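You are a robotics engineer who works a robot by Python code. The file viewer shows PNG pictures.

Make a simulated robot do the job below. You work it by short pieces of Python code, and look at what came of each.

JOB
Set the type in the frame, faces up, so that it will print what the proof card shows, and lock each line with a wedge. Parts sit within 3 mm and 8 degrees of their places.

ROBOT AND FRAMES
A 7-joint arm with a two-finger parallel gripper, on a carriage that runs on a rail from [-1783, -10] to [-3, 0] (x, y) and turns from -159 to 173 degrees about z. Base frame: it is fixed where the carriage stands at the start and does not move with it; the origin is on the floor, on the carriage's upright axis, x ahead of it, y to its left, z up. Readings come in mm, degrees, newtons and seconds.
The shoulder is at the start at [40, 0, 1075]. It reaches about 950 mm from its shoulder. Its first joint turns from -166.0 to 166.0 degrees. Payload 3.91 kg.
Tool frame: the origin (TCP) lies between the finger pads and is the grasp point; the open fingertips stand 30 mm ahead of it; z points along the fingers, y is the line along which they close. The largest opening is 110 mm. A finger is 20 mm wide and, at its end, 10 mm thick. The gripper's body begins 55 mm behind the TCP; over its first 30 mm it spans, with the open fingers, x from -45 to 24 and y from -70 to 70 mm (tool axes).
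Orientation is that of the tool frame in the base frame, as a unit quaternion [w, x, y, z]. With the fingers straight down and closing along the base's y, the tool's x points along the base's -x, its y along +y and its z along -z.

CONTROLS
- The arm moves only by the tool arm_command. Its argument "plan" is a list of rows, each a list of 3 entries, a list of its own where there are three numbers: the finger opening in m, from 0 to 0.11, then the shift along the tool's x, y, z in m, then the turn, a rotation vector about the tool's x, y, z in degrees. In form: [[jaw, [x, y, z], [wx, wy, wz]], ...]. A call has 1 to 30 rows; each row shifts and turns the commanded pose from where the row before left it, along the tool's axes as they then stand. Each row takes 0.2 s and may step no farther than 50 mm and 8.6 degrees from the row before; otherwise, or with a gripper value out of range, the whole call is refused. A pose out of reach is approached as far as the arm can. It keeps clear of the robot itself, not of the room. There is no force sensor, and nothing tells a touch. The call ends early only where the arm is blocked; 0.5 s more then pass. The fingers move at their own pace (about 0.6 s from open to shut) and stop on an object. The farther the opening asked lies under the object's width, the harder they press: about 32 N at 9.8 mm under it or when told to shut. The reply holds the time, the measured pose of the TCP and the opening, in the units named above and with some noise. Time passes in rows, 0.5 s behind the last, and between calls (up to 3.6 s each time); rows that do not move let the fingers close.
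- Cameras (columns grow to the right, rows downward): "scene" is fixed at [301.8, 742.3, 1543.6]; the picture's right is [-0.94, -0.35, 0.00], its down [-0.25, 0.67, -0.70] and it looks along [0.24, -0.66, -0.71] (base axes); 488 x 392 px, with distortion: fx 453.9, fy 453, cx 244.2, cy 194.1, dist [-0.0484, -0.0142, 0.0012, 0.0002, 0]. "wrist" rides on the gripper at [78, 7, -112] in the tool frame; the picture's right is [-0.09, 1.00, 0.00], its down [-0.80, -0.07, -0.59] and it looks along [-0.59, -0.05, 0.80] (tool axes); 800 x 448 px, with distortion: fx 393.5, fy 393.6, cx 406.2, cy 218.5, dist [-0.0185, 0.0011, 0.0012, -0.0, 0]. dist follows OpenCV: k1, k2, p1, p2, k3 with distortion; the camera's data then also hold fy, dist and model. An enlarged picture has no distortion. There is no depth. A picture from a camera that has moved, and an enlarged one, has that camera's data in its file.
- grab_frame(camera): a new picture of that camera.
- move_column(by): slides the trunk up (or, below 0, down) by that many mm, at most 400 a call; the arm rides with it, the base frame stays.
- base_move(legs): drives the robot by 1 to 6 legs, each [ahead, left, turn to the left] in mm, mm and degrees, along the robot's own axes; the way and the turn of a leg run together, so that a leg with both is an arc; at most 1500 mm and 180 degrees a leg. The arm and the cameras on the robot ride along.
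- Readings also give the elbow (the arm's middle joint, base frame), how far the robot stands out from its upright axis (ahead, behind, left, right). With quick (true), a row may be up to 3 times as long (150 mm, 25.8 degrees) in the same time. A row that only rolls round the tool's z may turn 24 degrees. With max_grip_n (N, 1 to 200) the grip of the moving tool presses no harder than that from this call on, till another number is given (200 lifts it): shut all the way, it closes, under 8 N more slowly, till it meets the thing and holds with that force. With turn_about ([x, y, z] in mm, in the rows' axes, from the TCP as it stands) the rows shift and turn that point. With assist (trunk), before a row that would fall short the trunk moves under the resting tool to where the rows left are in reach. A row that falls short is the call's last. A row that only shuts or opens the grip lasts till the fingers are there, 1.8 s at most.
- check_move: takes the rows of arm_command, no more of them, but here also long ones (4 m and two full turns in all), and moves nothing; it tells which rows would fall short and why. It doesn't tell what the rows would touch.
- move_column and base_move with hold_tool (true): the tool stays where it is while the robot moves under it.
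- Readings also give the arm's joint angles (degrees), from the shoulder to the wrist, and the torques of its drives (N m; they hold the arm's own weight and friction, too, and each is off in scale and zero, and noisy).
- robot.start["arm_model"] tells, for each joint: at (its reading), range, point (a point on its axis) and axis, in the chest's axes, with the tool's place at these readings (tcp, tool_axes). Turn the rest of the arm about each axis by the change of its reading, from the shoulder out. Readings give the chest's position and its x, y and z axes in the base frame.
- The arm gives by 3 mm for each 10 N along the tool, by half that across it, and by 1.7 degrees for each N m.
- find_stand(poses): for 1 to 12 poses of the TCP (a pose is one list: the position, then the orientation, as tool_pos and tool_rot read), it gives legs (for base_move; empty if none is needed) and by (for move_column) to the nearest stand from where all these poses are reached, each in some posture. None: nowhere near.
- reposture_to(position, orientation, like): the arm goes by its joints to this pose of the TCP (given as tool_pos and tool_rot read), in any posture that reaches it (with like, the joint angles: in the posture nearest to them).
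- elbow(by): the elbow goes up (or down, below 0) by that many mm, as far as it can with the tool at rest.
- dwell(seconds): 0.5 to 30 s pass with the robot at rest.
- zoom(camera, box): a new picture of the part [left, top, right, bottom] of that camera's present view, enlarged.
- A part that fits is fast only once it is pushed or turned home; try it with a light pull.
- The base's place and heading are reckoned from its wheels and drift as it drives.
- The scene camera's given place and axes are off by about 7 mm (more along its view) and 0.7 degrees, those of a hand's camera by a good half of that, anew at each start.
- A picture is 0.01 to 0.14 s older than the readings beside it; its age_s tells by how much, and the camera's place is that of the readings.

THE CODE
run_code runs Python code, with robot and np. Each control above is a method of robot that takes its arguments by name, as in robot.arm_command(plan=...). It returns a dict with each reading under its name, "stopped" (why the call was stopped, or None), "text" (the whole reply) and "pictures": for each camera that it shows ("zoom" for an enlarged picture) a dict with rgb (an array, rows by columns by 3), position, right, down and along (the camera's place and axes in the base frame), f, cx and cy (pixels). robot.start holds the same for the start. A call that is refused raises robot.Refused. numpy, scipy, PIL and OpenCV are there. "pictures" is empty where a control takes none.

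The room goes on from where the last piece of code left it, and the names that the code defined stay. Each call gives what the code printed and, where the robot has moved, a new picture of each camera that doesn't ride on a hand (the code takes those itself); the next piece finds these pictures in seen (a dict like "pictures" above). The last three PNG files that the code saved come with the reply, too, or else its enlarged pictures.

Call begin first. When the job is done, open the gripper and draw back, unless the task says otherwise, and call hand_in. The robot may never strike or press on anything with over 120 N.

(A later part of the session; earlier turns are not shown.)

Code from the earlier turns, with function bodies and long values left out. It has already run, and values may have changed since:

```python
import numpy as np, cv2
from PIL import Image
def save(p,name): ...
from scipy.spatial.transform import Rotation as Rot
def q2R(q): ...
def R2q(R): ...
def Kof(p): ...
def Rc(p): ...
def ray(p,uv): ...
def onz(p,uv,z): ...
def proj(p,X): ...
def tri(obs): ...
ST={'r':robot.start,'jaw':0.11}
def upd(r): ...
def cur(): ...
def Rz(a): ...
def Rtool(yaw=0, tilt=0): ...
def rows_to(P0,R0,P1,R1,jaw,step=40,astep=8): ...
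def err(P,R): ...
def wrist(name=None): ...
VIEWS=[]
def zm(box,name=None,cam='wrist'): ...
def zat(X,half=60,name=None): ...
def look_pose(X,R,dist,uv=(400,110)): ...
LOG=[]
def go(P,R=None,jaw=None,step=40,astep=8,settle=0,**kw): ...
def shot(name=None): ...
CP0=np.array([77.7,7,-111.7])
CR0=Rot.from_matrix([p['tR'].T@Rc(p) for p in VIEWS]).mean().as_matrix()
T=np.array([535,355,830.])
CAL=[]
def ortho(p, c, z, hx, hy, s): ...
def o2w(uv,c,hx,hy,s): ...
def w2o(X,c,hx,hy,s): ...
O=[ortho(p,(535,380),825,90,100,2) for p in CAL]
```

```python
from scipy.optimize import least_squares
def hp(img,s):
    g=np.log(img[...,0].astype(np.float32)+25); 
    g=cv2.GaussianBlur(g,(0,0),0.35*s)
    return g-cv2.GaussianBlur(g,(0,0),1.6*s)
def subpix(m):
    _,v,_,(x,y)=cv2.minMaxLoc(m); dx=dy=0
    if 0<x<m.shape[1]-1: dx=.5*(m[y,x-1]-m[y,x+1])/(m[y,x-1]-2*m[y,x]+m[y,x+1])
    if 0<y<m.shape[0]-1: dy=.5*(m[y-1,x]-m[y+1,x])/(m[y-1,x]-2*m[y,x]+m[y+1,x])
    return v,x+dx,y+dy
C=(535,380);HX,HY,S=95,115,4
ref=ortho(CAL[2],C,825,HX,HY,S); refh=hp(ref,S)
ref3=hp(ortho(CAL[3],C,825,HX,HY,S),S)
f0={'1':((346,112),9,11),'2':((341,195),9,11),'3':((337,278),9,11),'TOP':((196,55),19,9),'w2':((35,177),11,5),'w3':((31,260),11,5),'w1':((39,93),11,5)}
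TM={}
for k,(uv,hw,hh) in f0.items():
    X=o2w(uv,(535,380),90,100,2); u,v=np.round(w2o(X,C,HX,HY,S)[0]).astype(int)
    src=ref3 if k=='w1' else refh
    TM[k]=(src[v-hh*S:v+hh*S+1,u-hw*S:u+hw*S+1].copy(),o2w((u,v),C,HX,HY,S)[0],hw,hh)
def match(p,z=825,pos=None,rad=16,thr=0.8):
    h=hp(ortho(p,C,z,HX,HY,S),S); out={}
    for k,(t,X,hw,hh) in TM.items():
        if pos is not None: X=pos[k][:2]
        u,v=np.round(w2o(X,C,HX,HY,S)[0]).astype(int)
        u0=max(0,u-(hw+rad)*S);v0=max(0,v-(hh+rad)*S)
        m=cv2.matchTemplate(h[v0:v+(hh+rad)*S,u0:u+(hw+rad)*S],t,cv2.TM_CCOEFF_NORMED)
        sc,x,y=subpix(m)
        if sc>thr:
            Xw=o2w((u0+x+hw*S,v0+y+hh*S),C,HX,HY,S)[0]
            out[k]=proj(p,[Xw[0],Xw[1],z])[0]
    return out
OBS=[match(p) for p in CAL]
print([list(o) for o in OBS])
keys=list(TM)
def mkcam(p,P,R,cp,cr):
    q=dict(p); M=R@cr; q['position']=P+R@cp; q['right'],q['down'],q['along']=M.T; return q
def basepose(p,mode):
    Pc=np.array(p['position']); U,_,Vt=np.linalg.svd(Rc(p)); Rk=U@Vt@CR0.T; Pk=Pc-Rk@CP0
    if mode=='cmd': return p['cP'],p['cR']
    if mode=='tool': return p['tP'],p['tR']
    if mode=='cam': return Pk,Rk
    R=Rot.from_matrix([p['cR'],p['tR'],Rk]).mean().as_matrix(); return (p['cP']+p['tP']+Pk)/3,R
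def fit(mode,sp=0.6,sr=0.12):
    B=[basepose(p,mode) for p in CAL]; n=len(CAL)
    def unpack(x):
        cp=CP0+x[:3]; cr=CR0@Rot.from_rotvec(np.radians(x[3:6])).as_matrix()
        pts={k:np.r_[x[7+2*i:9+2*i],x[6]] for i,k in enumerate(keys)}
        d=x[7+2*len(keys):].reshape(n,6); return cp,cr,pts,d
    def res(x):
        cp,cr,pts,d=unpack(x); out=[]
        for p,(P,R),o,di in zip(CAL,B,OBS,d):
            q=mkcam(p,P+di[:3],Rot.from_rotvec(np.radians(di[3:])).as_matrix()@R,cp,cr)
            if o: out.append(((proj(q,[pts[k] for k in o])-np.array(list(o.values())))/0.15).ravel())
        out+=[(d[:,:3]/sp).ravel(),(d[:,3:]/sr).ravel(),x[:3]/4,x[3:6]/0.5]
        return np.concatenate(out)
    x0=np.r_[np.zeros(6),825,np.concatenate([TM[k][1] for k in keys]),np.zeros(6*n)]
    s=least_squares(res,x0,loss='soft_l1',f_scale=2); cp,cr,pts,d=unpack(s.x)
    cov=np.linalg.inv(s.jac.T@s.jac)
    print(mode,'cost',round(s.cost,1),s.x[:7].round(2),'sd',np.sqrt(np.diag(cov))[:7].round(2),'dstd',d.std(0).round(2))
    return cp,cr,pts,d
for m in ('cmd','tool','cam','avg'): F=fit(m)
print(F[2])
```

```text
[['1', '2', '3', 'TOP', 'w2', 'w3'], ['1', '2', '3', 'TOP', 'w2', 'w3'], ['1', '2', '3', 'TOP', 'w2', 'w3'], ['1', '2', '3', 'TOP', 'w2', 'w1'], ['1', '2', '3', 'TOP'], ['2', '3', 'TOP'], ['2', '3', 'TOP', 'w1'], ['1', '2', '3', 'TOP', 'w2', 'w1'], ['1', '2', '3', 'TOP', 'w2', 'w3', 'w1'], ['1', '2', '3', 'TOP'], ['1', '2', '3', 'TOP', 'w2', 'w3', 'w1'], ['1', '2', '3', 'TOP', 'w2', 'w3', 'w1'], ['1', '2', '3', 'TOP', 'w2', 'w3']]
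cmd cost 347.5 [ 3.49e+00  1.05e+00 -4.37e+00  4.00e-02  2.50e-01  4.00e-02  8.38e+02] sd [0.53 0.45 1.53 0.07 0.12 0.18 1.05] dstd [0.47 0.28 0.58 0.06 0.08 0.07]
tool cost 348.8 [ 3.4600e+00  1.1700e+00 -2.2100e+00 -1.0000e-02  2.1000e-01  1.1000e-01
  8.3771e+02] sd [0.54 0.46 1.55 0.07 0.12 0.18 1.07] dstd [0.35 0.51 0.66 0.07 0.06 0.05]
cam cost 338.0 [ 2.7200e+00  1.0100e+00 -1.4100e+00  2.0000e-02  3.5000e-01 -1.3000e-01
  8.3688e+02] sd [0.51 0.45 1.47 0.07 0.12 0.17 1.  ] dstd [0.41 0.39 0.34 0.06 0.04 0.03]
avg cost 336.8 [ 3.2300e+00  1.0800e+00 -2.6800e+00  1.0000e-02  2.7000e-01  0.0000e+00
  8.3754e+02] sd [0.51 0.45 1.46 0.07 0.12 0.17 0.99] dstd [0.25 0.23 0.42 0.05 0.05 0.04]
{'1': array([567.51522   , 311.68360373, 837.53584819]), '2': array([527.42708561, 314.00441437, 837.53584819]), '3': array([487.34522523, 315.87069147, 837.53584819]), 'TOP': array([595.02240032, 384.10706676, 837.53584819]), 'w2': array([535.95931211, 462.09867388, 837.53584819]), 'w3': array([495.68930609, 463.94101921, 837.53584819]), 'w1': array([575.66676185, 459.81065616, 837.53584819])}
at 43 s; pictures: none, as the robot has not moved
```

```python
CPc,CRc,PTS,DD=F
def fixed(p,d=None):
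    P,R=basepose(p,'avg')
    if d is not None: P=P+d[:3]; R=Rot.from_rotvec(np.radians(d[3:])).as_matrix()@R
    return mkcam(p,P,R,CPc,CRc)
for p,o,d in zip(CAL,OBS,DD):
    q=fixed(p,d); print({k:(proj(q,PTS[k])[0]-o[k]).round(1).tolist() for k in o})
go((500,380,1020),Rtool(0,0))
ST['z']=[]
def toolcam(p):
    q=dict(p); q['position']=CPc; q['right'],q['down'],q['along']=CRc.T; return q
p=shot()
za=zm([200,140,334,215],'z1.png'); zb=zm([490,120,624,195],'z2.png')
print({k:v for k,v in za.items() if k!='rgb'}); print({k:v for k,v in zb.items() if k!='rgb'})
for z in(za,zb): print(proj(toolcam(z),[[10,-55,30],[-10,-55,30],[10,55,30],[-10,55,30]]))
```

```text
{'1': [-0.0, 0.0], '2': [0.0, 0.0], '3': [0.0, -0.0], 'TOP': [-0.0, -0.0], 'w2': [0.1, -0.0], 'w3': [-0.1, 0.0]}
{'1': [-0.1, -0.0], '2': [0.0, 0.0], '3': [0.0, 0.1], 'TOP': [-0.1, -0.0], 'w2': [0.0, -0.0], 'w3': [0.1, 0.0]}
{'1': [0.1, -0.0], '2': [-0.0, -0.0], '3': [-0.1, 0.0], 'TOP': [-0.0, -0.0], 'w2': [0.1, 0.1], 'w3': [-0.0, -0.0]}
{'1': [0.1, -0.0], '2': [-0.0, -0.0], '3': [-0.2, -0.1], 'TOP': [0.2, -0.0], 'w2': [-5.7, 18.6], 'w1': [0.4, -0.1]}
{'1': [-0.0, -0.0], '2': [0.0, 0.0], '3': [-0.0, 0.0], 'TOP': [0.0, 0.0]}
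{'2': [0.1, -0.0], '3': [-0.0, -0.0], 'TOP': [-0.0, 0.0]}
{'2': [0.0, -0.0], '3': [0.0, 0.0], 'TOP': [-0.0, -0.0], 'w1': [-0.0, -0.0]}
{'1': [0.0, 0.0], '2': [0.1, 0.0], '3': [-0.0, -0.0], 'TOP': [0.0, -0.0], 'w2': [0.1, 0.1], 'w1': [-0.1, -0.1]}
{'1': [0.0, 0.0], '2': [0.0, -0.1], '3': [-0.1, 0.0], 'TOP': [-0.0, 0.0], 'w2': [-0.0, 0.1], 'w3': [0.0, 0.0], 'w1': [0.0, -0.1]}
{'1': [0.0, -0.1], '2': [-0.0, -0.0], '3': [-0.0, 0.0], 'TOP': [-0.0, 0.0]}
{'1': [-0.0, -0.0], '2': [0.1, 0.0], '3': [-0.1, 0.0], 'TOP': [-0.0, 0.0], 'w2': [-0.0, 0.1], 'w3': [-0.0, -0.0], 'w1': [0.1, -0.1]}
{'1': [-0.0, 0.0], '2': [-0.0, -0.0], '3': [0.0, -0.0], 'TOP': [-0.0, -0.0], 'w2': [0.1, 0.1], 'w3': [0.1, 0.0], 'w1': [-0.1, -0.1]}
{'1': [-0.0, -0.0], '2': [0.0, 0.0], '3': [-0.0, 0.0], 'TOP': [-0.0, -0.1], 'w2': [0.1, 0.0], 'w3': [-0.0, 0.0]}
{'position': array([ 422.2,  387.7, 1132.7]), 'right': array([ 9.03e-02,  9.96e-01, -4.00e-04]), 'down': array([ 0.8021, -0.0725,  0.5928]), 'along': array([ 0.5903, -0.0539, -0.8053]), 'f': 2327.9, 'cx': 1227.3, 'cy': 468.5, 'age_s': 0.042, 'tP': array([ 500.5,  379.7, 1021.4]), 'tR': array([[-9.99992e-01, -3.99998e-06, -3.99998e-03],
       [ 3.99998e-06,  9.99998e-01, -1.99999e-03],
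       [ 3.99998e-03, -1.99999e-03, -9.99990e-01]])}
{'position': array([ 422.2,  387.7, 1132.7]), 'right': array([ 9.03e-02,  9.96e-01, -4.00e-04]), 'down': array([ 0.8021, -0.0725,  0.5928]), 'along': array([ 0.5903, -0.0539, -0.8053]), 'f': 2322.2, 'cx': -495.0, 'cy': 586.6, 'age_s': 0.042, 'tP': array([ 500.5,  379.7, 1021.4]), 'tR': array([[-9.99992e-01, -3.99998e-06, -3.99998e-03],
       [ 3.99998e-06,  9.99998e-01, -1.99999e-03],
       [ 3.99998e-03, -1.99999e-03, -9.99990e-01]])}
[[ 400.64169743  115.62581696]
 [ 480.19467485  355.42470291]
 [2009.14311181  -12.41934168]
 [1977.68625158  243.99877837]]
[[-1319.63418112   234.58985014]
 [-1240.27599384   473.80157442]
 [  284.92872299   106.8582176 ]
 [  253.54888673   362.64848281]]
at 44 s; pictures: scene, z1.png, z2.png
```

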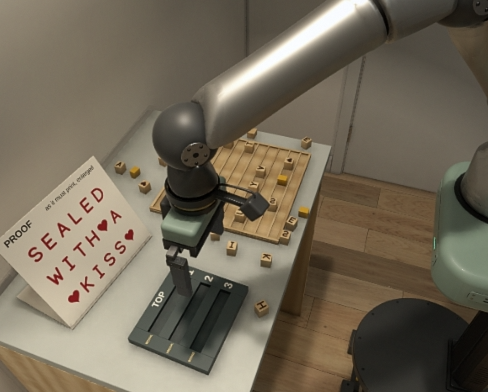

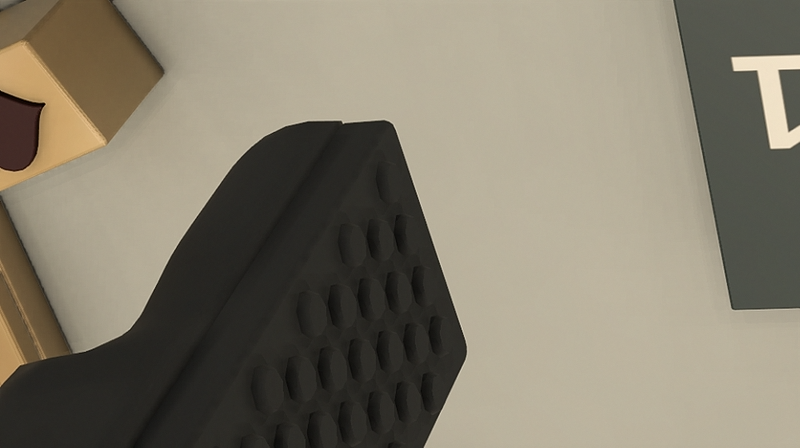

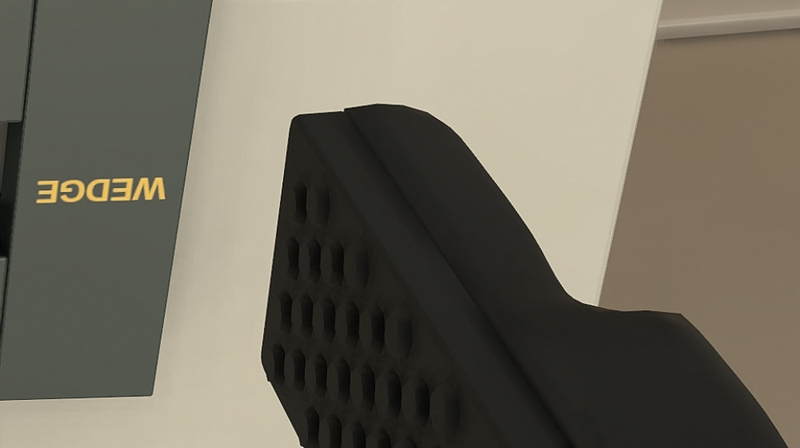

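```python
OBS[3].pop('w2')
FING=[(za,[[10,-55,30],[-10,-55,30]],[(391,117),(470,355)]),(zb,[[10,55,30],[-10,55,30]],[(293,112),(260,368)])]
def fit(sp=0.45,sr=0.07):
    B=[basepose(p,'avg') for p in CAL]; n=len(CAL)
    def unpack(x):
        cp=CP0+x[:3]; cr=CR0@Rot.from_rotvec(np.radians(x[3:6])).as_matrix()
        pts={k:np.r_[x[7+2*i:9+2*i],x[6]] for i,k in enumerate(keys)}
        d=x[7+2*len(keys):].reshape(n,6); return cp,cr,pts,d
    def res(x):
        cp,cr,pts,d=unpack(x); out=[]
        for p,(P,R),o,di in zip(CAL,B,OBS,d):
            q=mkcam(p,P+di[:3],Rot.from_rotvec(np.radians(di[3:])).as_matrix()@R,cp,cr)
            if o: out.append(((proj(q,[pts[k] for k in o])-np.array(list(o.values())))/0.1).ravel())
        out+=[(d[:,:3]/sp).ravel(),(d[:,3:]/sr).ravel(),x[:3]/4,x[3:6]/0.5]
        for z,X,uv in FING: out.append(((proj(mkcam(z,np.zeros(3),np.eye(3),cp,cr),X)-uv)/4).ravel())
        return np.concatenate(out)
    x0=np.r_[np.zeros(6),835,np.concatenate([PTS[k][:2] for k in keys]),np.zeros(6*n)]
    s=least_squares(res,x0); cp,cr,pts,d=unpack(s.x)
    cov=np.linalg.inv(s.jac.T@s.jac)
    print('cost',round(s.cost,1),s.x[:7].round(2),'sd',np.sqrt(np.diag(cov))[:7].round(2),'dstd',d.std(0).round(2),s.fun[-8:]*4)
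    return cp,cr,pts,d
np.set_printoptions(suppress=True,linewidth=150)
CPc,CRc,PTS,DD=fit(); print(CPc,PTS)
ZF=PTS['1'][2]
print('true - cmd:',np.round([basepose(p,'avg')[0]+d[:3]-p['cP'] for p,d in zip(CAL,DD)],1))
CC=(530,388)
im=np.mean([ortho(fixed(CAL[i],DD[i]),CC,ZF,85,100,6) for i in (1,8,10,11)],0).astype(np.uint8)
Image.fromarray(im).save('m.png')
```

```text
cost 23.7 [  2.65   1.25  -1.33   0.04   0.25  -0.09 837.09] sd [0.22 0.24 0.34 0.04 0.07 0.09 0.48] dstd [0.29 0.29 0.37 0.03 0.03 0.04] [ 0.66690459  0.1641055   2.1586469   3.90213772 -2.51875698 -2.17558823 -1.83234569 -0.29781375]
[  80.34555078    8.25223373 -113.03350411] {'1': array([567.41693086, 311.92149239, 837.08903045]), '2': array([527.46978543, 314.17918501, 837.08903045]), '3': array([487.53217724, 315.98599897, 837.08903045]), 'TOP': array([594.72243574, 384.1136075 , 837.08903045]), 'w2': array([535.75766156, 461.57450958, 837.08903045]), 'w3': array([495.67506328, 463.40990823, 837.08903045]), 'w1': array([575.36614833, 459.59348278, 837.08903045])}
true - cmd: [[ 0.7  0.4 -0.7]
 [ 0.3 -0.1  1. ]
 [ 0.3 -0.3  0.6]
 [ 0.  -0.6  0.5]
 [-0.7  0.7  0.3]
 [ 0.   0.4  0.2]
 [ 0.4  0.5 -0.3]
 [-0.2 -0.2 -0.1]
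 [-0.1  0.  -0. ]
 [ 0.4  0.2  0.4]
 [-0.2 -0.2  0.7]
 [-0.9 -0.4  1.3]
 [-1.3 -0.2  0.9]]
at 44 s; pictures: m.png
```

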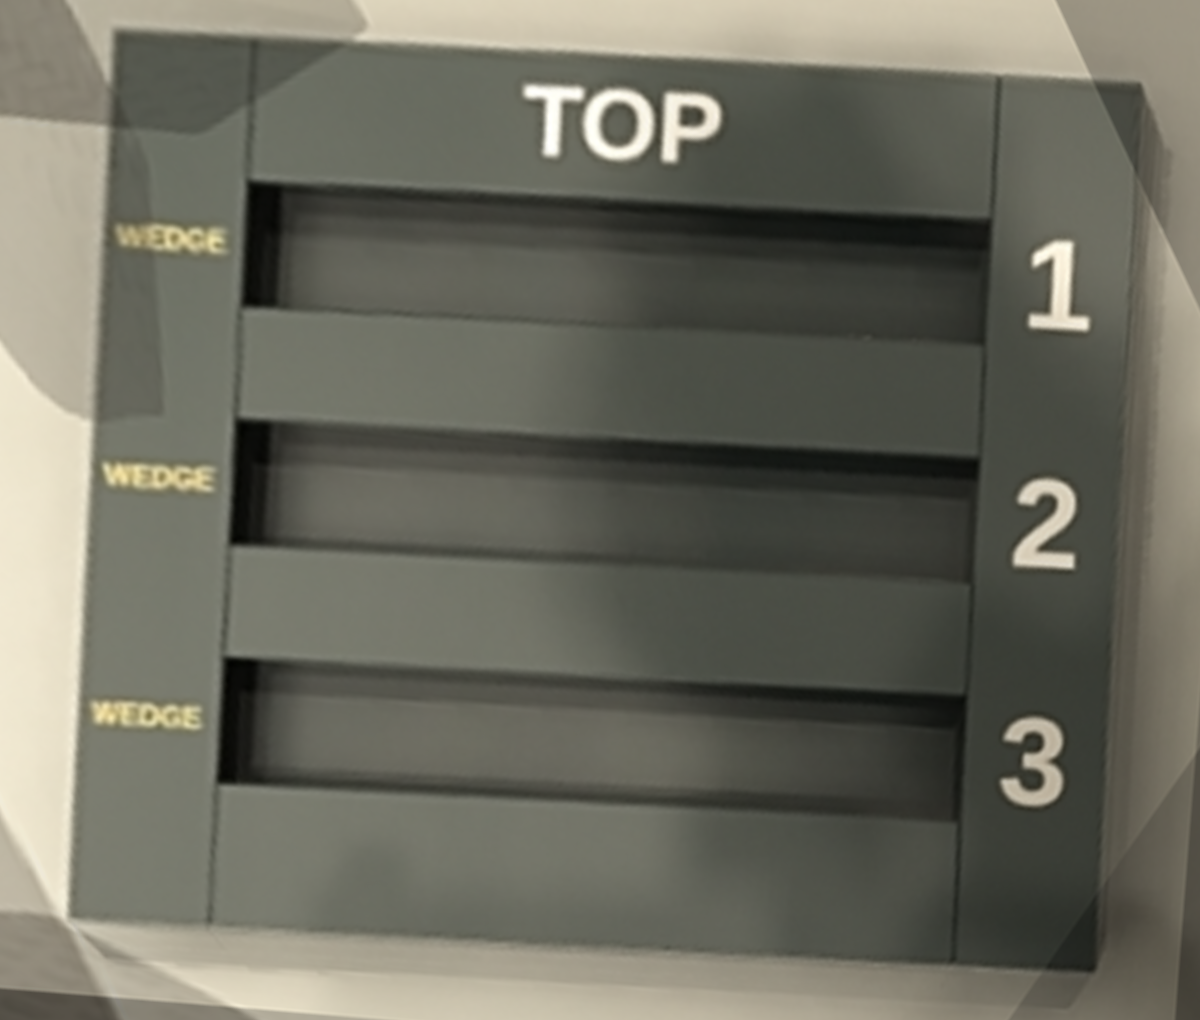

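```python
def zm(box,name=None,cam='wrist'):
    r=robot.zoom(camera=cam,box=[int(round(b)) for b in box]); p=r['pictures']['zoom']
    if name: save(p,name)
    P,R=cur(); p['tP']=P; p['tR']=R; p['cP']=ST['P'].copy(); p['cR']=ST['R'].copy()
    return p
WP={k:v for k,v in CAL[0].items() if k in('f','fy','cx','cy','dist')}
def livecam(): return mkcam(WP,ST['P'],ST['R'],CPc,CRc)
def zat(X,half=40,name=None):
    u,v=proj(livecam(),X)[0]
    hw=half*800/448
    u=np.clip(u,hw,800-hw); v=np.clip(v,half,448-half)
    return fixed(zm([u-hw,v-half,u+hw,v+half],name))
CP0n=CPc
def look_pose(X,R,dist,uv=(400,110)):
    n=np.array([(uv[0]-406.2)/393.5,(uv[1]-218.5)/393.5,1]); n/=np.linalg.norm(n)
    return np.array(X,float)-R@(CPc+CRc@n*dist)
for v in VIEWS[:5]: v['cP']=v['tP']; v['cR']=v['tR']
print(tri([(fixed(VIEWS[0]),(680,82)),(fixed(VIEWS[2]),(358,84))]))
print(tri([(fixed(VIEWS[0]),(519,50)),(fixed(VIEWS[2]),(205,55))]))
KX=np.array([440,232,835.])
R=Rtool(40,0); P=look_pose(KX,R,230,(400,170)); print(P); go(P,R,settle=2); shot('s0.png'); ZK1=zat(KX,40,'z1.png')
WX=np.array([402,85,832.])
P=look_pose(WX,R,230,(400,170)); print(P); go(P,R,settle=2); shot(); ZW1=zat(WX,40,'z2.png')
```

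```text
(array([440.71587828, 235.01832997, 839.16922993]), [array([ 0.2, -1.3]), array([0.1, 1.3])])
(array([399.86632845,  88.02699249, 831.67179175]), [array([ 0.1, -0.9]), array([0.2, 0.9])])
[412.76097337 214.98198366 922.36678827]
[374.76097337  67.98198366 919.36678827]
at 47 s; pictures: scene, s0.png, z1.png, z2.png
```

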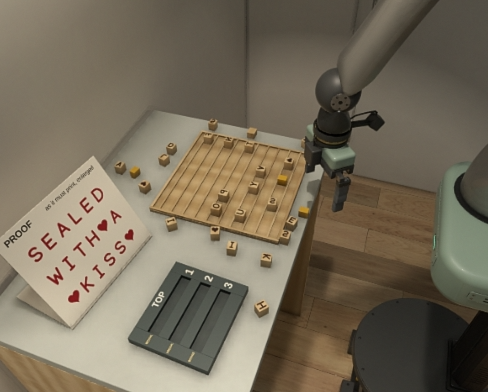

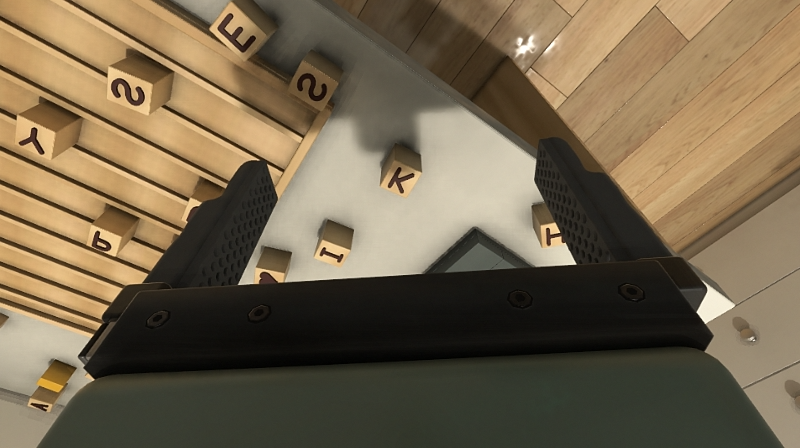

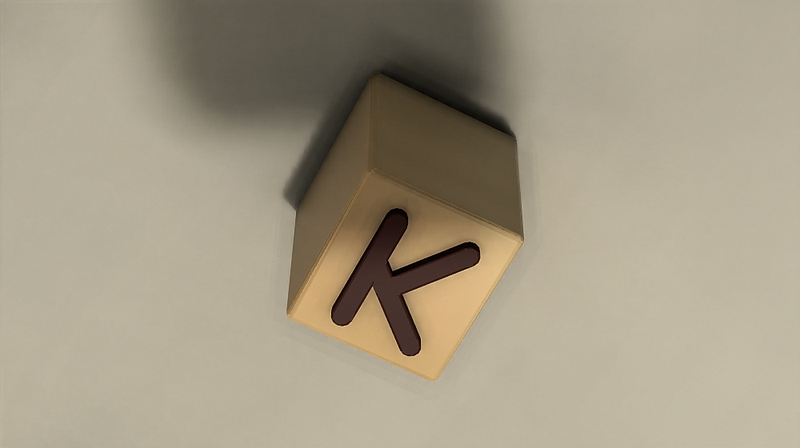

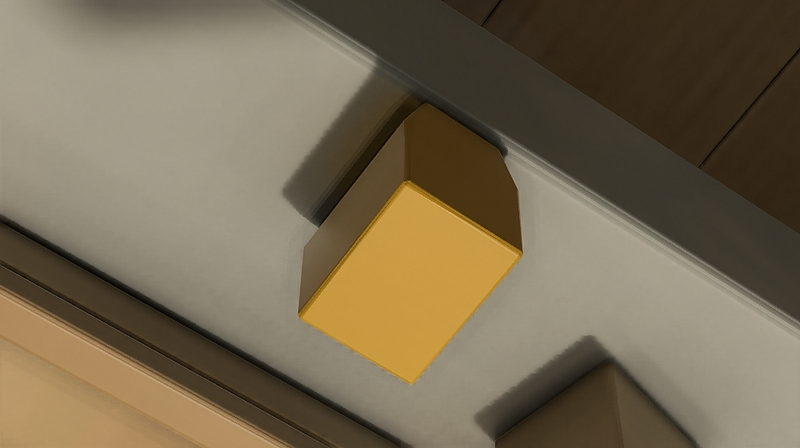

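```python
WX=np.array([400,88,828.]);KX=np.array([441,235,830.])
R=Rtool(-10,-20); P=look_pose(WX,R,240,(420,200)); print(P); go(P+[0,0,15],R,settle=2); shot('s0.png'); ZW2=zat(WX,38,'z2.png')
R=Rtool(-60,0); P=look_pose(KX,R,230,(400,170)); print(P); go(P,R,settle=2); shot(); ZK2=zat(KX,40,'z1.png')
```

```text
[320.77937397  96.1117621  891.10263549]
OFF (array([ 25.2, -14.1,   7.1]), array([-2.28,  9.82, 23.68])) time: 48.1
tool_pos: [346.0, 82.0, 913.2]
tool_rot: [0.09, -0.122, 0.988, -0.006]
finger_gap: 109.9
joint angles: [-19.6, 12.2, -3.1, 146.8, -9.3, 11.1, 11.5]
joint torques: [0.63, -14.12, -0.41, -5.92, -0.06, -0.15, -0.11]
elbow: [153.2, 34.7, 1437.1]
out of reach, approached as far as the arm can: row 4 (row 4: joint 4 at its end (1 is at the shoulder); short by 4.0 mm and 3.0 degrees)
joints allow a turn about the tool's z of: [240.0, -240.0]
trunk travel left (down, up): [-520.0, 70.0]
robot x, y, heading: [0.7, -2.3, 0.1]
stands out: [383.0, 1994.0, 252.0, 209.0]
chest position: [-0.7, -0.6, 1075.3]
chest axes: [[1.0, 0.0, 0.0], [0.0, 1.0, 0.0001], [0.0, -0.0001, 1.0]]
Traceback (most recent call last):
  File "code17", line 3, in <module>
    R=Rtool(-10,-20); P=look_pose(WX,R,240,(420,200)); print(P); go(P+[0,0,15],R,settle=2); shot('s0.png'); ZW2=zat(WX,38,'z2.png')
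                                                                 ~~^^^^^^^^^^^^^^^^^^^^^^^
  File "code10", line 16, in go
    print('OFF',e,r['text']); ST['P'],ST['R']=cur(); raise RuntimeError('off target')
                                                     ^^^^^^^^^^^^^^^^^^^^^^^^^^^^^^^^
RuntimeError: off target
at 48 s; pictures: scene
```

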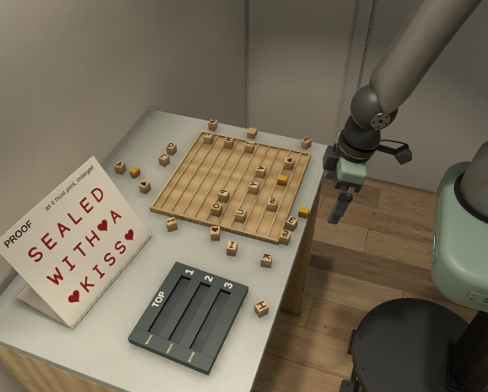

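```python
upd(robot.dwell(seconds=0.5)); ST['P'],ST['R']=cur()
shot('s0.png'); ZW2=zat(WX,38,'z2.png')
R=Rtool(-60,0); P=look_pose(KX,R,230,(400,170)); print(P); 
go([420,150,940],Rtool(0,0),settle=2); print(LOG[-1][2])
go(P,R,settle=2); print(LOG[-1][2]); shot(); ZK2=zat(KX,40,'z1.png')
```

```text
[428.9705329  264.78035214 917.36678827]
(array([ 1.8,  2.2, -1.8]), array([-0.57,  0.23, -0.11]))
(array([ 2.2,  0.9, -0.3]), array([-0.3 ,  0.17, -0.16]))
at 52 s; pictures: scene, s0.png, z2.png, z1.png
```

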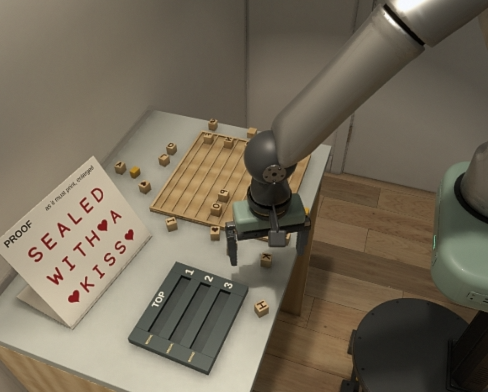

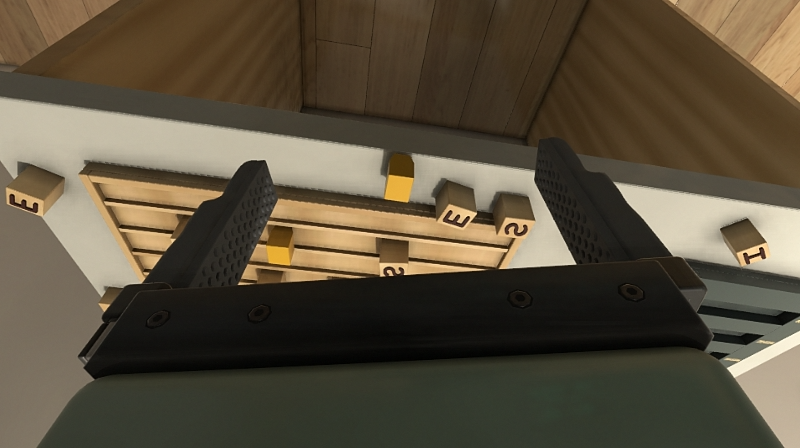

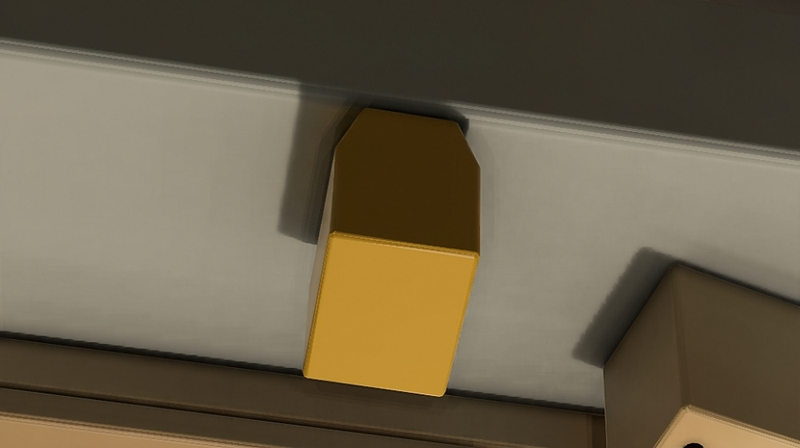

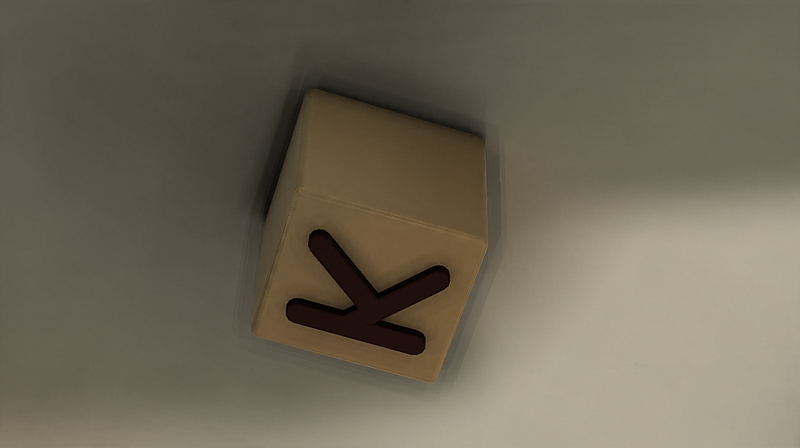

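```python
def fitK(x,ret=False):
    cx,cy,zt,a,w,l,h=x[:7]; R=Rz(a)
    M={'A':(-l/2,-w/2,0),'B':(-l/2,w/2,0),'C':(l/2,w/2,0),'D':(l/2,-w/2,0)}
    for k in list(M): M[k+'b']=(M[k][0],M[k][1],-h)
    M={k:R@np.array(v)+[cx,cy,zt] for k,v in M.items()}
    o1={'A':(371,168),'B':(524,239),'C':(435,381),'D':(286,315),'Ab':(377,71),'Bb':(517,138)}
    o2={'D':(436,383),'C':(488,240),'B':(299,188),'A':(250,334),'Cb':(485,135),'Bb':(309,87)}
    return np.r_[(proj(ZK1,[M[k] for k in o1])-list(o1.values())).ravel(),(proj(ZK2,[M[k]+x[7:10] for k in o2])-list(o2.values())).ravel(),x[7:10]*2]
s=least_squares(fitK,[441,235,839,0,18,20,22,0,0,0]); print(s.x.round(2),s.fun.round(1))
def fitW(x):
    cx,cy,zt,a,w,l,h,w2,h2=x[:9]; R=Rz(a)
    M={'a':(-l/2,-w/2,0),'b':(-l/2,w/2,0),'c':(l/2,w/2,0),'d':(l/2,-w/2,0),'a1':(-l/2,-w/2,-h2),'b1':(-l/2,w/2,-h2),'a2':(-l/2,-w2/2,-h),'b2':(-l/2,w2/2,-h),'d1':(l/2,-w/2,-h2)}
    M={k:R@np.array(v)+[cx,cy,zt] for k,v in M.items()}
    o1={'a':(407,179),'b':(523,253),'c':(413,385),'d':(297,317),'a2':(425,100),'b2':(500,150),'a1':(404,121),'b1':(517,189),'d1':(303,249)}
    o2={'a':(331,231),'b':(479,253),'c':(445,398),'d':(302,377),'a1':(334,148),'b1':(480,166),'a2':(364,107),'b2':(457,121)}
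    return np.r_[(proj(ZW1,[M[k] for k in o1])-list(o1.values())).ravel(),(proj(ZW2,[M[k]+x[9:12] for k in o2])-list(o2.values())).ravel(),x[9:12]*2]
s=least_squares(fitW,[400,88,836,0,15,20,22,10,14,0,0,0]); print(s.x.round(2),s.fun.round(1))
```

```text
[440.33 233.74 841.79   7.39  17.41  19.39  22.1   -0.37   0.13   0.3 ] [-0.1 -0.4  0.6  0.   0.4  0.1  0.6  0.9 -1.9 -0.9  0.4  0.2 -1.2 -0.9  0.6  1.1 -0.9 -0.1  1.9 -0.6 -0.3  1.6 -0.1 -1.1 -0.7  0.3  0.6]
[403.88  88.56 838.23  -0.39  14.72  19.66  20.33   9.91  13.4   -0.63  -0.74   0.1 ] [-1.8  0.1  0.3  0.4 -0.5 -0.2 -0.2 -0.6 -0.2  0.6 -1.1 -1.5  2.1 -2.9  1.8  1.3 -0.5  2.6 -1.2  1.7  0.3  1.1 -0.7 -2.2  1.4 -0.4  2.2 -2.  -0.2
  1.2 -1.6  0.3  0.2  0.4 -1.3 -1.5  0.2]
at 52 s; pictures: none, as the robot has not moved
```

```python
def go(P,R=None,jaw=None,step=40,astep=8,settle=1,gain=0.25,tol=6,**kw):
    P0,R0=ST['P'],ST['R']
    if R is None:R=ST.get('Rt',R0)
    if jaw is None: jaw=ST['jaw']
    ST['jaw']=jaw; P=np.array(P,float)
    rows=rows_to(P0,R0,P,R,jaw,step,astep)+[[float(jaw),[0,0,0],[0,0,0]]]*settle
    for i in range(0,len(rows),30):
        r=upd(robot.arm_command(plan=rows[i:i+30],**kw))
        if r.get('stopped') or 'out of reach' in r['text']:break
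    ST['P'],ST['R'],ST['Rt']=P.copy(),R.copy(),R.copy()
    e=err(P,R); LOG.append((P,R,e,r['joint angles']))
    if r.get('stopped') or 'out of reach' in r['text'] or np.linalg.norm(e[0])>tol or np.linalg.norm(e[1])>2.5:
        print('OFF',e,r['text']); ST['P'],ST['R']=cur(); ST['Rt']=ST['R']; raise RuntimeError('off target')
    if gain and np.linalg.norm(P-P0)>15:
        ST['P']=P+gain*e[0]; ST['R']=Rot.from_rotvec(np.radians(gain*e[1])).as_matrix()@R
    return r
go([480,330,940],Rtool(-60,0),gain=0.6)
R=Rtool(-40,0); G=np.array([548,328,837.]); P=look_pose(G,R,220,(400,150)); print(P); go(P,R,gain=.5);print(LOG[-1][2]); FA=shot('s0.png'); ZF1=zat(G,75,'z1.png')
R=Rtool(40,0); G=np.array([555,435,837.]); P=look_pose(G,R,220,(400,150)); print(P); go(P,R,gain=.4);print(LOG[-1][2]); FB=shot(); ZF2=zat(G,75,'z2.png')
```

```text
[536.71448767 341.47605972 920.78041764]
(array([ 1.8, -0.5,  0.1]), array([0.  , 0.  , 0.12]))
[539.76896326 426.22603317 920.78041764]
(array([0.3, 0.3, 1.2]), array([-0.22, -0.08, -0.12]))
at 56 s; pictures: scene, s0.png, z1.png, z2.png
```

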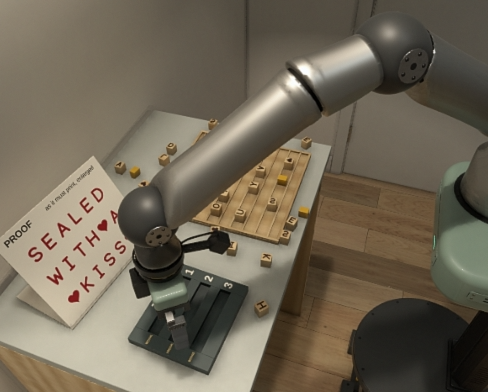

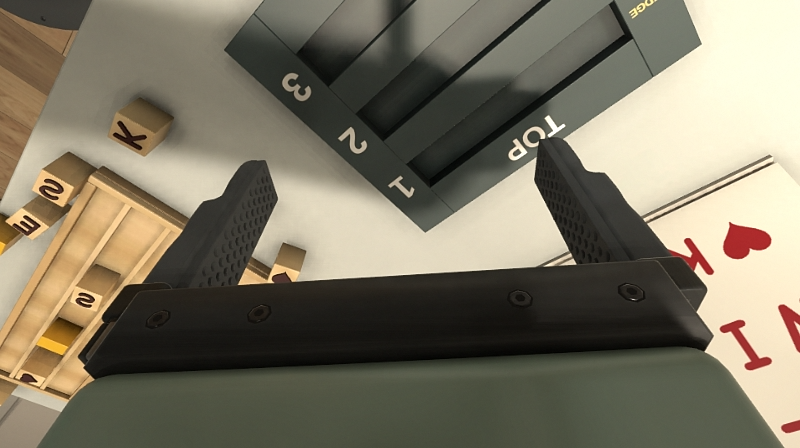

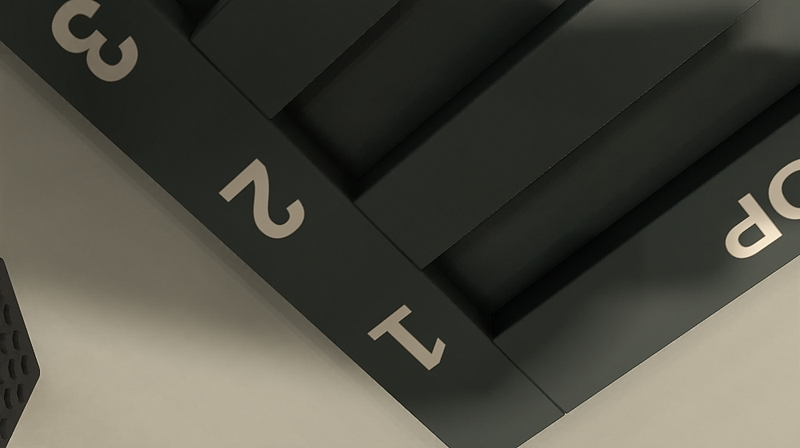

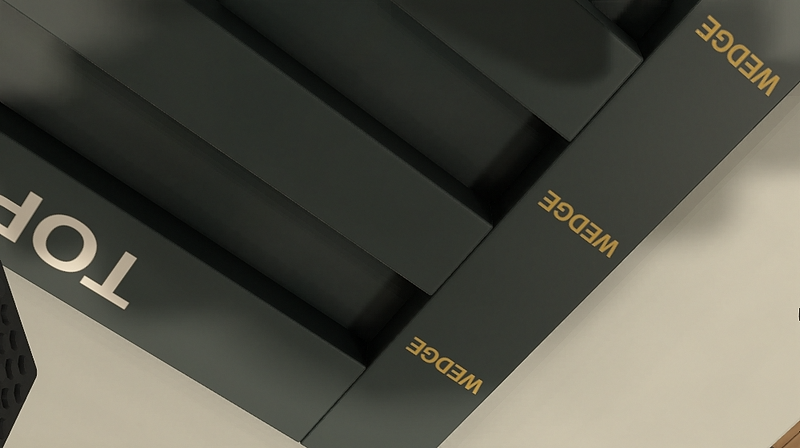

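```python
# rebuild the templates on the true plane, averaged over views
C=(533,388);HX,HY,S=95,110,4
OR=[hp(ortho(fixed(p,d),C,ZF,HX,HY,S),S) for p,d in zip(CAL,DD)]
TM2={}
for k,(t,X,hw,hh) in TM.items():
    u,v=np.round(w2o(PTS[k],C,HX,HY,S)[0]).astype(int)
    TM2[k]=(np.mean([o[v-hh*S:v+hh*S+1,u-hw*S:u+hw*S+1] for o,ob in zip(OR,OBS) if k in ob],0).astype(np.float32),o2w((u,v),C,HX,HY,S)[0],hw,hh)
TMold=TM; TM=TM2; LP={k:np.r_[TM[k][1],ZF] for k in TM}
def register(p,sp=0.8,sr=0.1,extra=(),rad=5,thr=0.85,verbose=True):
    # p: fixed() picture; returns the small rigid correction that puts the labels in their places
    obs=[(z,match(z,ZF,None,rad,thr)) for z in (p,)+tuple(extra)]
    def mv(z,x):
        q=dict(z); M=Rot.from_rotvec(np.radians(x[3:])).as_matrix()
        q['position']=z['position']+x[:3]; q['right'],q['down'],q['along']=(M@Rc(z)).T; return q
    def res(x):
        out=[x[:3]/sp,x[3:]/sr]
        for z,o in obs:
            if o: out.append(((proj(mv(z,x),[LP[k] for k in o])-np.array(list(o.values())))/(0.1*z['f']/393.5)).ravel())
        return np.concatenate(out)
    s=least_squares(res,np.zeros(6),loss='soft_l1',f_scale=2)
    if verbose: print('reg',[list(o) for z,o in obs],s.x.round(2),'rms',np.sqrt(np.mean(s.fun[6:]**2)).round(2) if len(s.fun)>6 else None)
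    return [mv(z,s.x) for z,o in obs],s.x,sum(len(o) for z,o in obs)
(FAr,ZF1r),_,_=register(fixed(FA),extra=[ZF1]); (FBr,ZF2r),_,_=register(fixed(FB),extra=[ZF2])
def samp(p,X):
    sh=X.shape[:-1]; C_=(X-np.array(p['position']))@Rc(p)
    K,d=Kof(p); x=C_[...,0]/C_[...,2]; y=C_[...,1]/C_[...,2]; r2=x*x+y*y; k=1+d[0]*r2+d[1]*r2*r2
    xd=x*k+2*d[2]*x*y+d[3]*(r2+2*x*x); yd=y*k+d[2]*(r2+2*y*y)+2*d[3]*x*y
    return cv2.remap(np.ascontiguousarray(p['rgb']),(K[0,0]*xd+K[0,2]).astype(np.float32),(K[1,1]*yd+K[1,2]).astype(np.float32),cv2.INTER_CUBIC)
cor=o2w([(247,183),(243,307),(237,421),(231,545),(226,659),(219,783),(991,219),(984,345),(978,457),(972,582),(966,695),(960,821)],CC,85,100,6)
print(cor.round(2))
d=cor[:6].mean(0)-cor[6:].mean(0); FYAW=np.degrees(np.arctan2(-d[0],d[1])); FO=np.r_[cor[6:].mean(0),ZF]; print(FYAW,FO,np.linalg.norm(d))
def F2W(v,u,z=0): return FO+Rz(FYAW)@np.array([v,u,z],float)
def W2F(X): return (np.array(X)-FO)@Rz(FYAW)
def fortho(p,v0,v1,u0,u1,z=0,s=10):
    vv=v1-(np.arange(int((v1-v0)*s))+.5)/s; uu=u1-(np.arange(int((u1-u0)*s))+.5)/s
    V,U=np.meshgrid(vv,uu,indexing='ij'); X=FO+np.stack([V,U,np.full_like(V,z)],-1)@Rz(FYAW).T
    return samp(p,X)
def grid(im,v1,u1,s,vs,us,col=(0,255,0)):
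    im=im.copy()
    for v in vs: im[int(round((v1-v)*s-.5)),::4]=col
    for u in us: im[::4,int(round((u1-u)*s-.5))]=col
    return im
def gam(im,g=0.5): return (255*(im/255.)**g).astype(np.uint8)
vs=[50.5,29.5,10.5,-10.5]
a=grid(gam(fortho(ZF1r,-20,60,-10,50)),60,50,10,vs,[0]); b=grid(gam(fortho(ZF2r,-20,60,75,135)),60,135,10,vs,[124])
Image.fromarray(np.hstack([b,a])).save('m.png')
print(W2F(ZF1r['position']),W2F(ZF2r['position']))
```

```text
reg [['1', '2', '3', 'TOP'], ['1', '2', '3']] [-0.31  0.31  0.3   0.07  0.03  0.02] rms 1.46
reg [['1', 'TOP', 'w2', 'w3', 'w1'], ['w2', 'w1']] [-0.04  0.29  0.26 -0.08  0.03 -0.05] rms 1.33
[[584.42 446.75]
 [563.75 447.42]
 [544.75 448.42]
 [524.08 449.42]
 [505.08 450.25]
 [484.42 451.42]
 [578.42 322.75]
 [557.42 323.92]
 [538.75 324.92]
 [517.92 325.92]
 [499.08 326.92]
 [478.08 327.92]]
-2.844416172684949 [528.27777778 325.38888889 837.08903045] 123.70796767157762
[-50.38927161  71.3547557  197.08937792] [-58.21054073  53.53148856 197.92640725]
at 56 s; pictures: m.png
```

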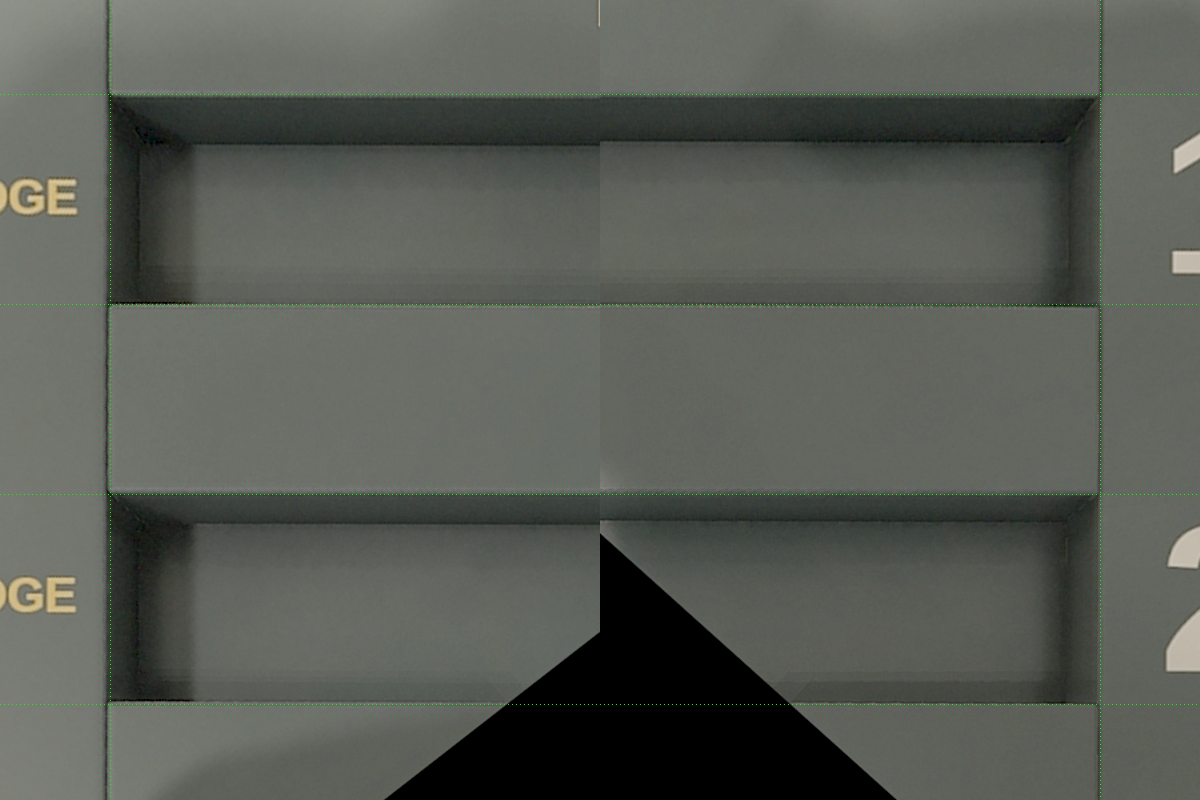

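```python
go([520,300,1020],Rtool(0,0))
SV=[]
for X,t,d in [((450,170,842),12,300),((470,-50,842),12,300),((650,-70,842),5,300),((800,50,842),-8,300),((620,150,842),5,300)]:
    R=Rtool(0,t); P=look_pose(X,R,d,(406,120)); print(P.round())
    if X[0]>700: P=np.array([715,30,1010.])
    go(P,R,settle=2); SV.append(fixed(shot()))
save(SV[3],'s0.png')
Image.fromarray(np.hstack([ortho(SV[0],(470,170),842,100,170,2.5),ortho(SV[1],(470,-50),845,100,130,2.5)])).save('m1.png')
Image.fromarray(np.vstack([np.hstack([ortho(SV[3],(800,50),842,100,170,2.5),ortho(SV[2],(650,-70),845,100,130,2.5)]),np.hstack([ortho(SV[4],(620,150),842,100,170,2.5),np.zeros((500,650,3),np.uint8)])])).save('m2.png')
```

```text
[ 452.  171. 1010.]
[ 472.  -49. 1010.]
[ 631.  -69. 1009.]
[ 744.   51. 1000.]
[ 601.  151. 1009.]
at 66 s; pictures: scene, s0.png, m1.png, m2.png
```

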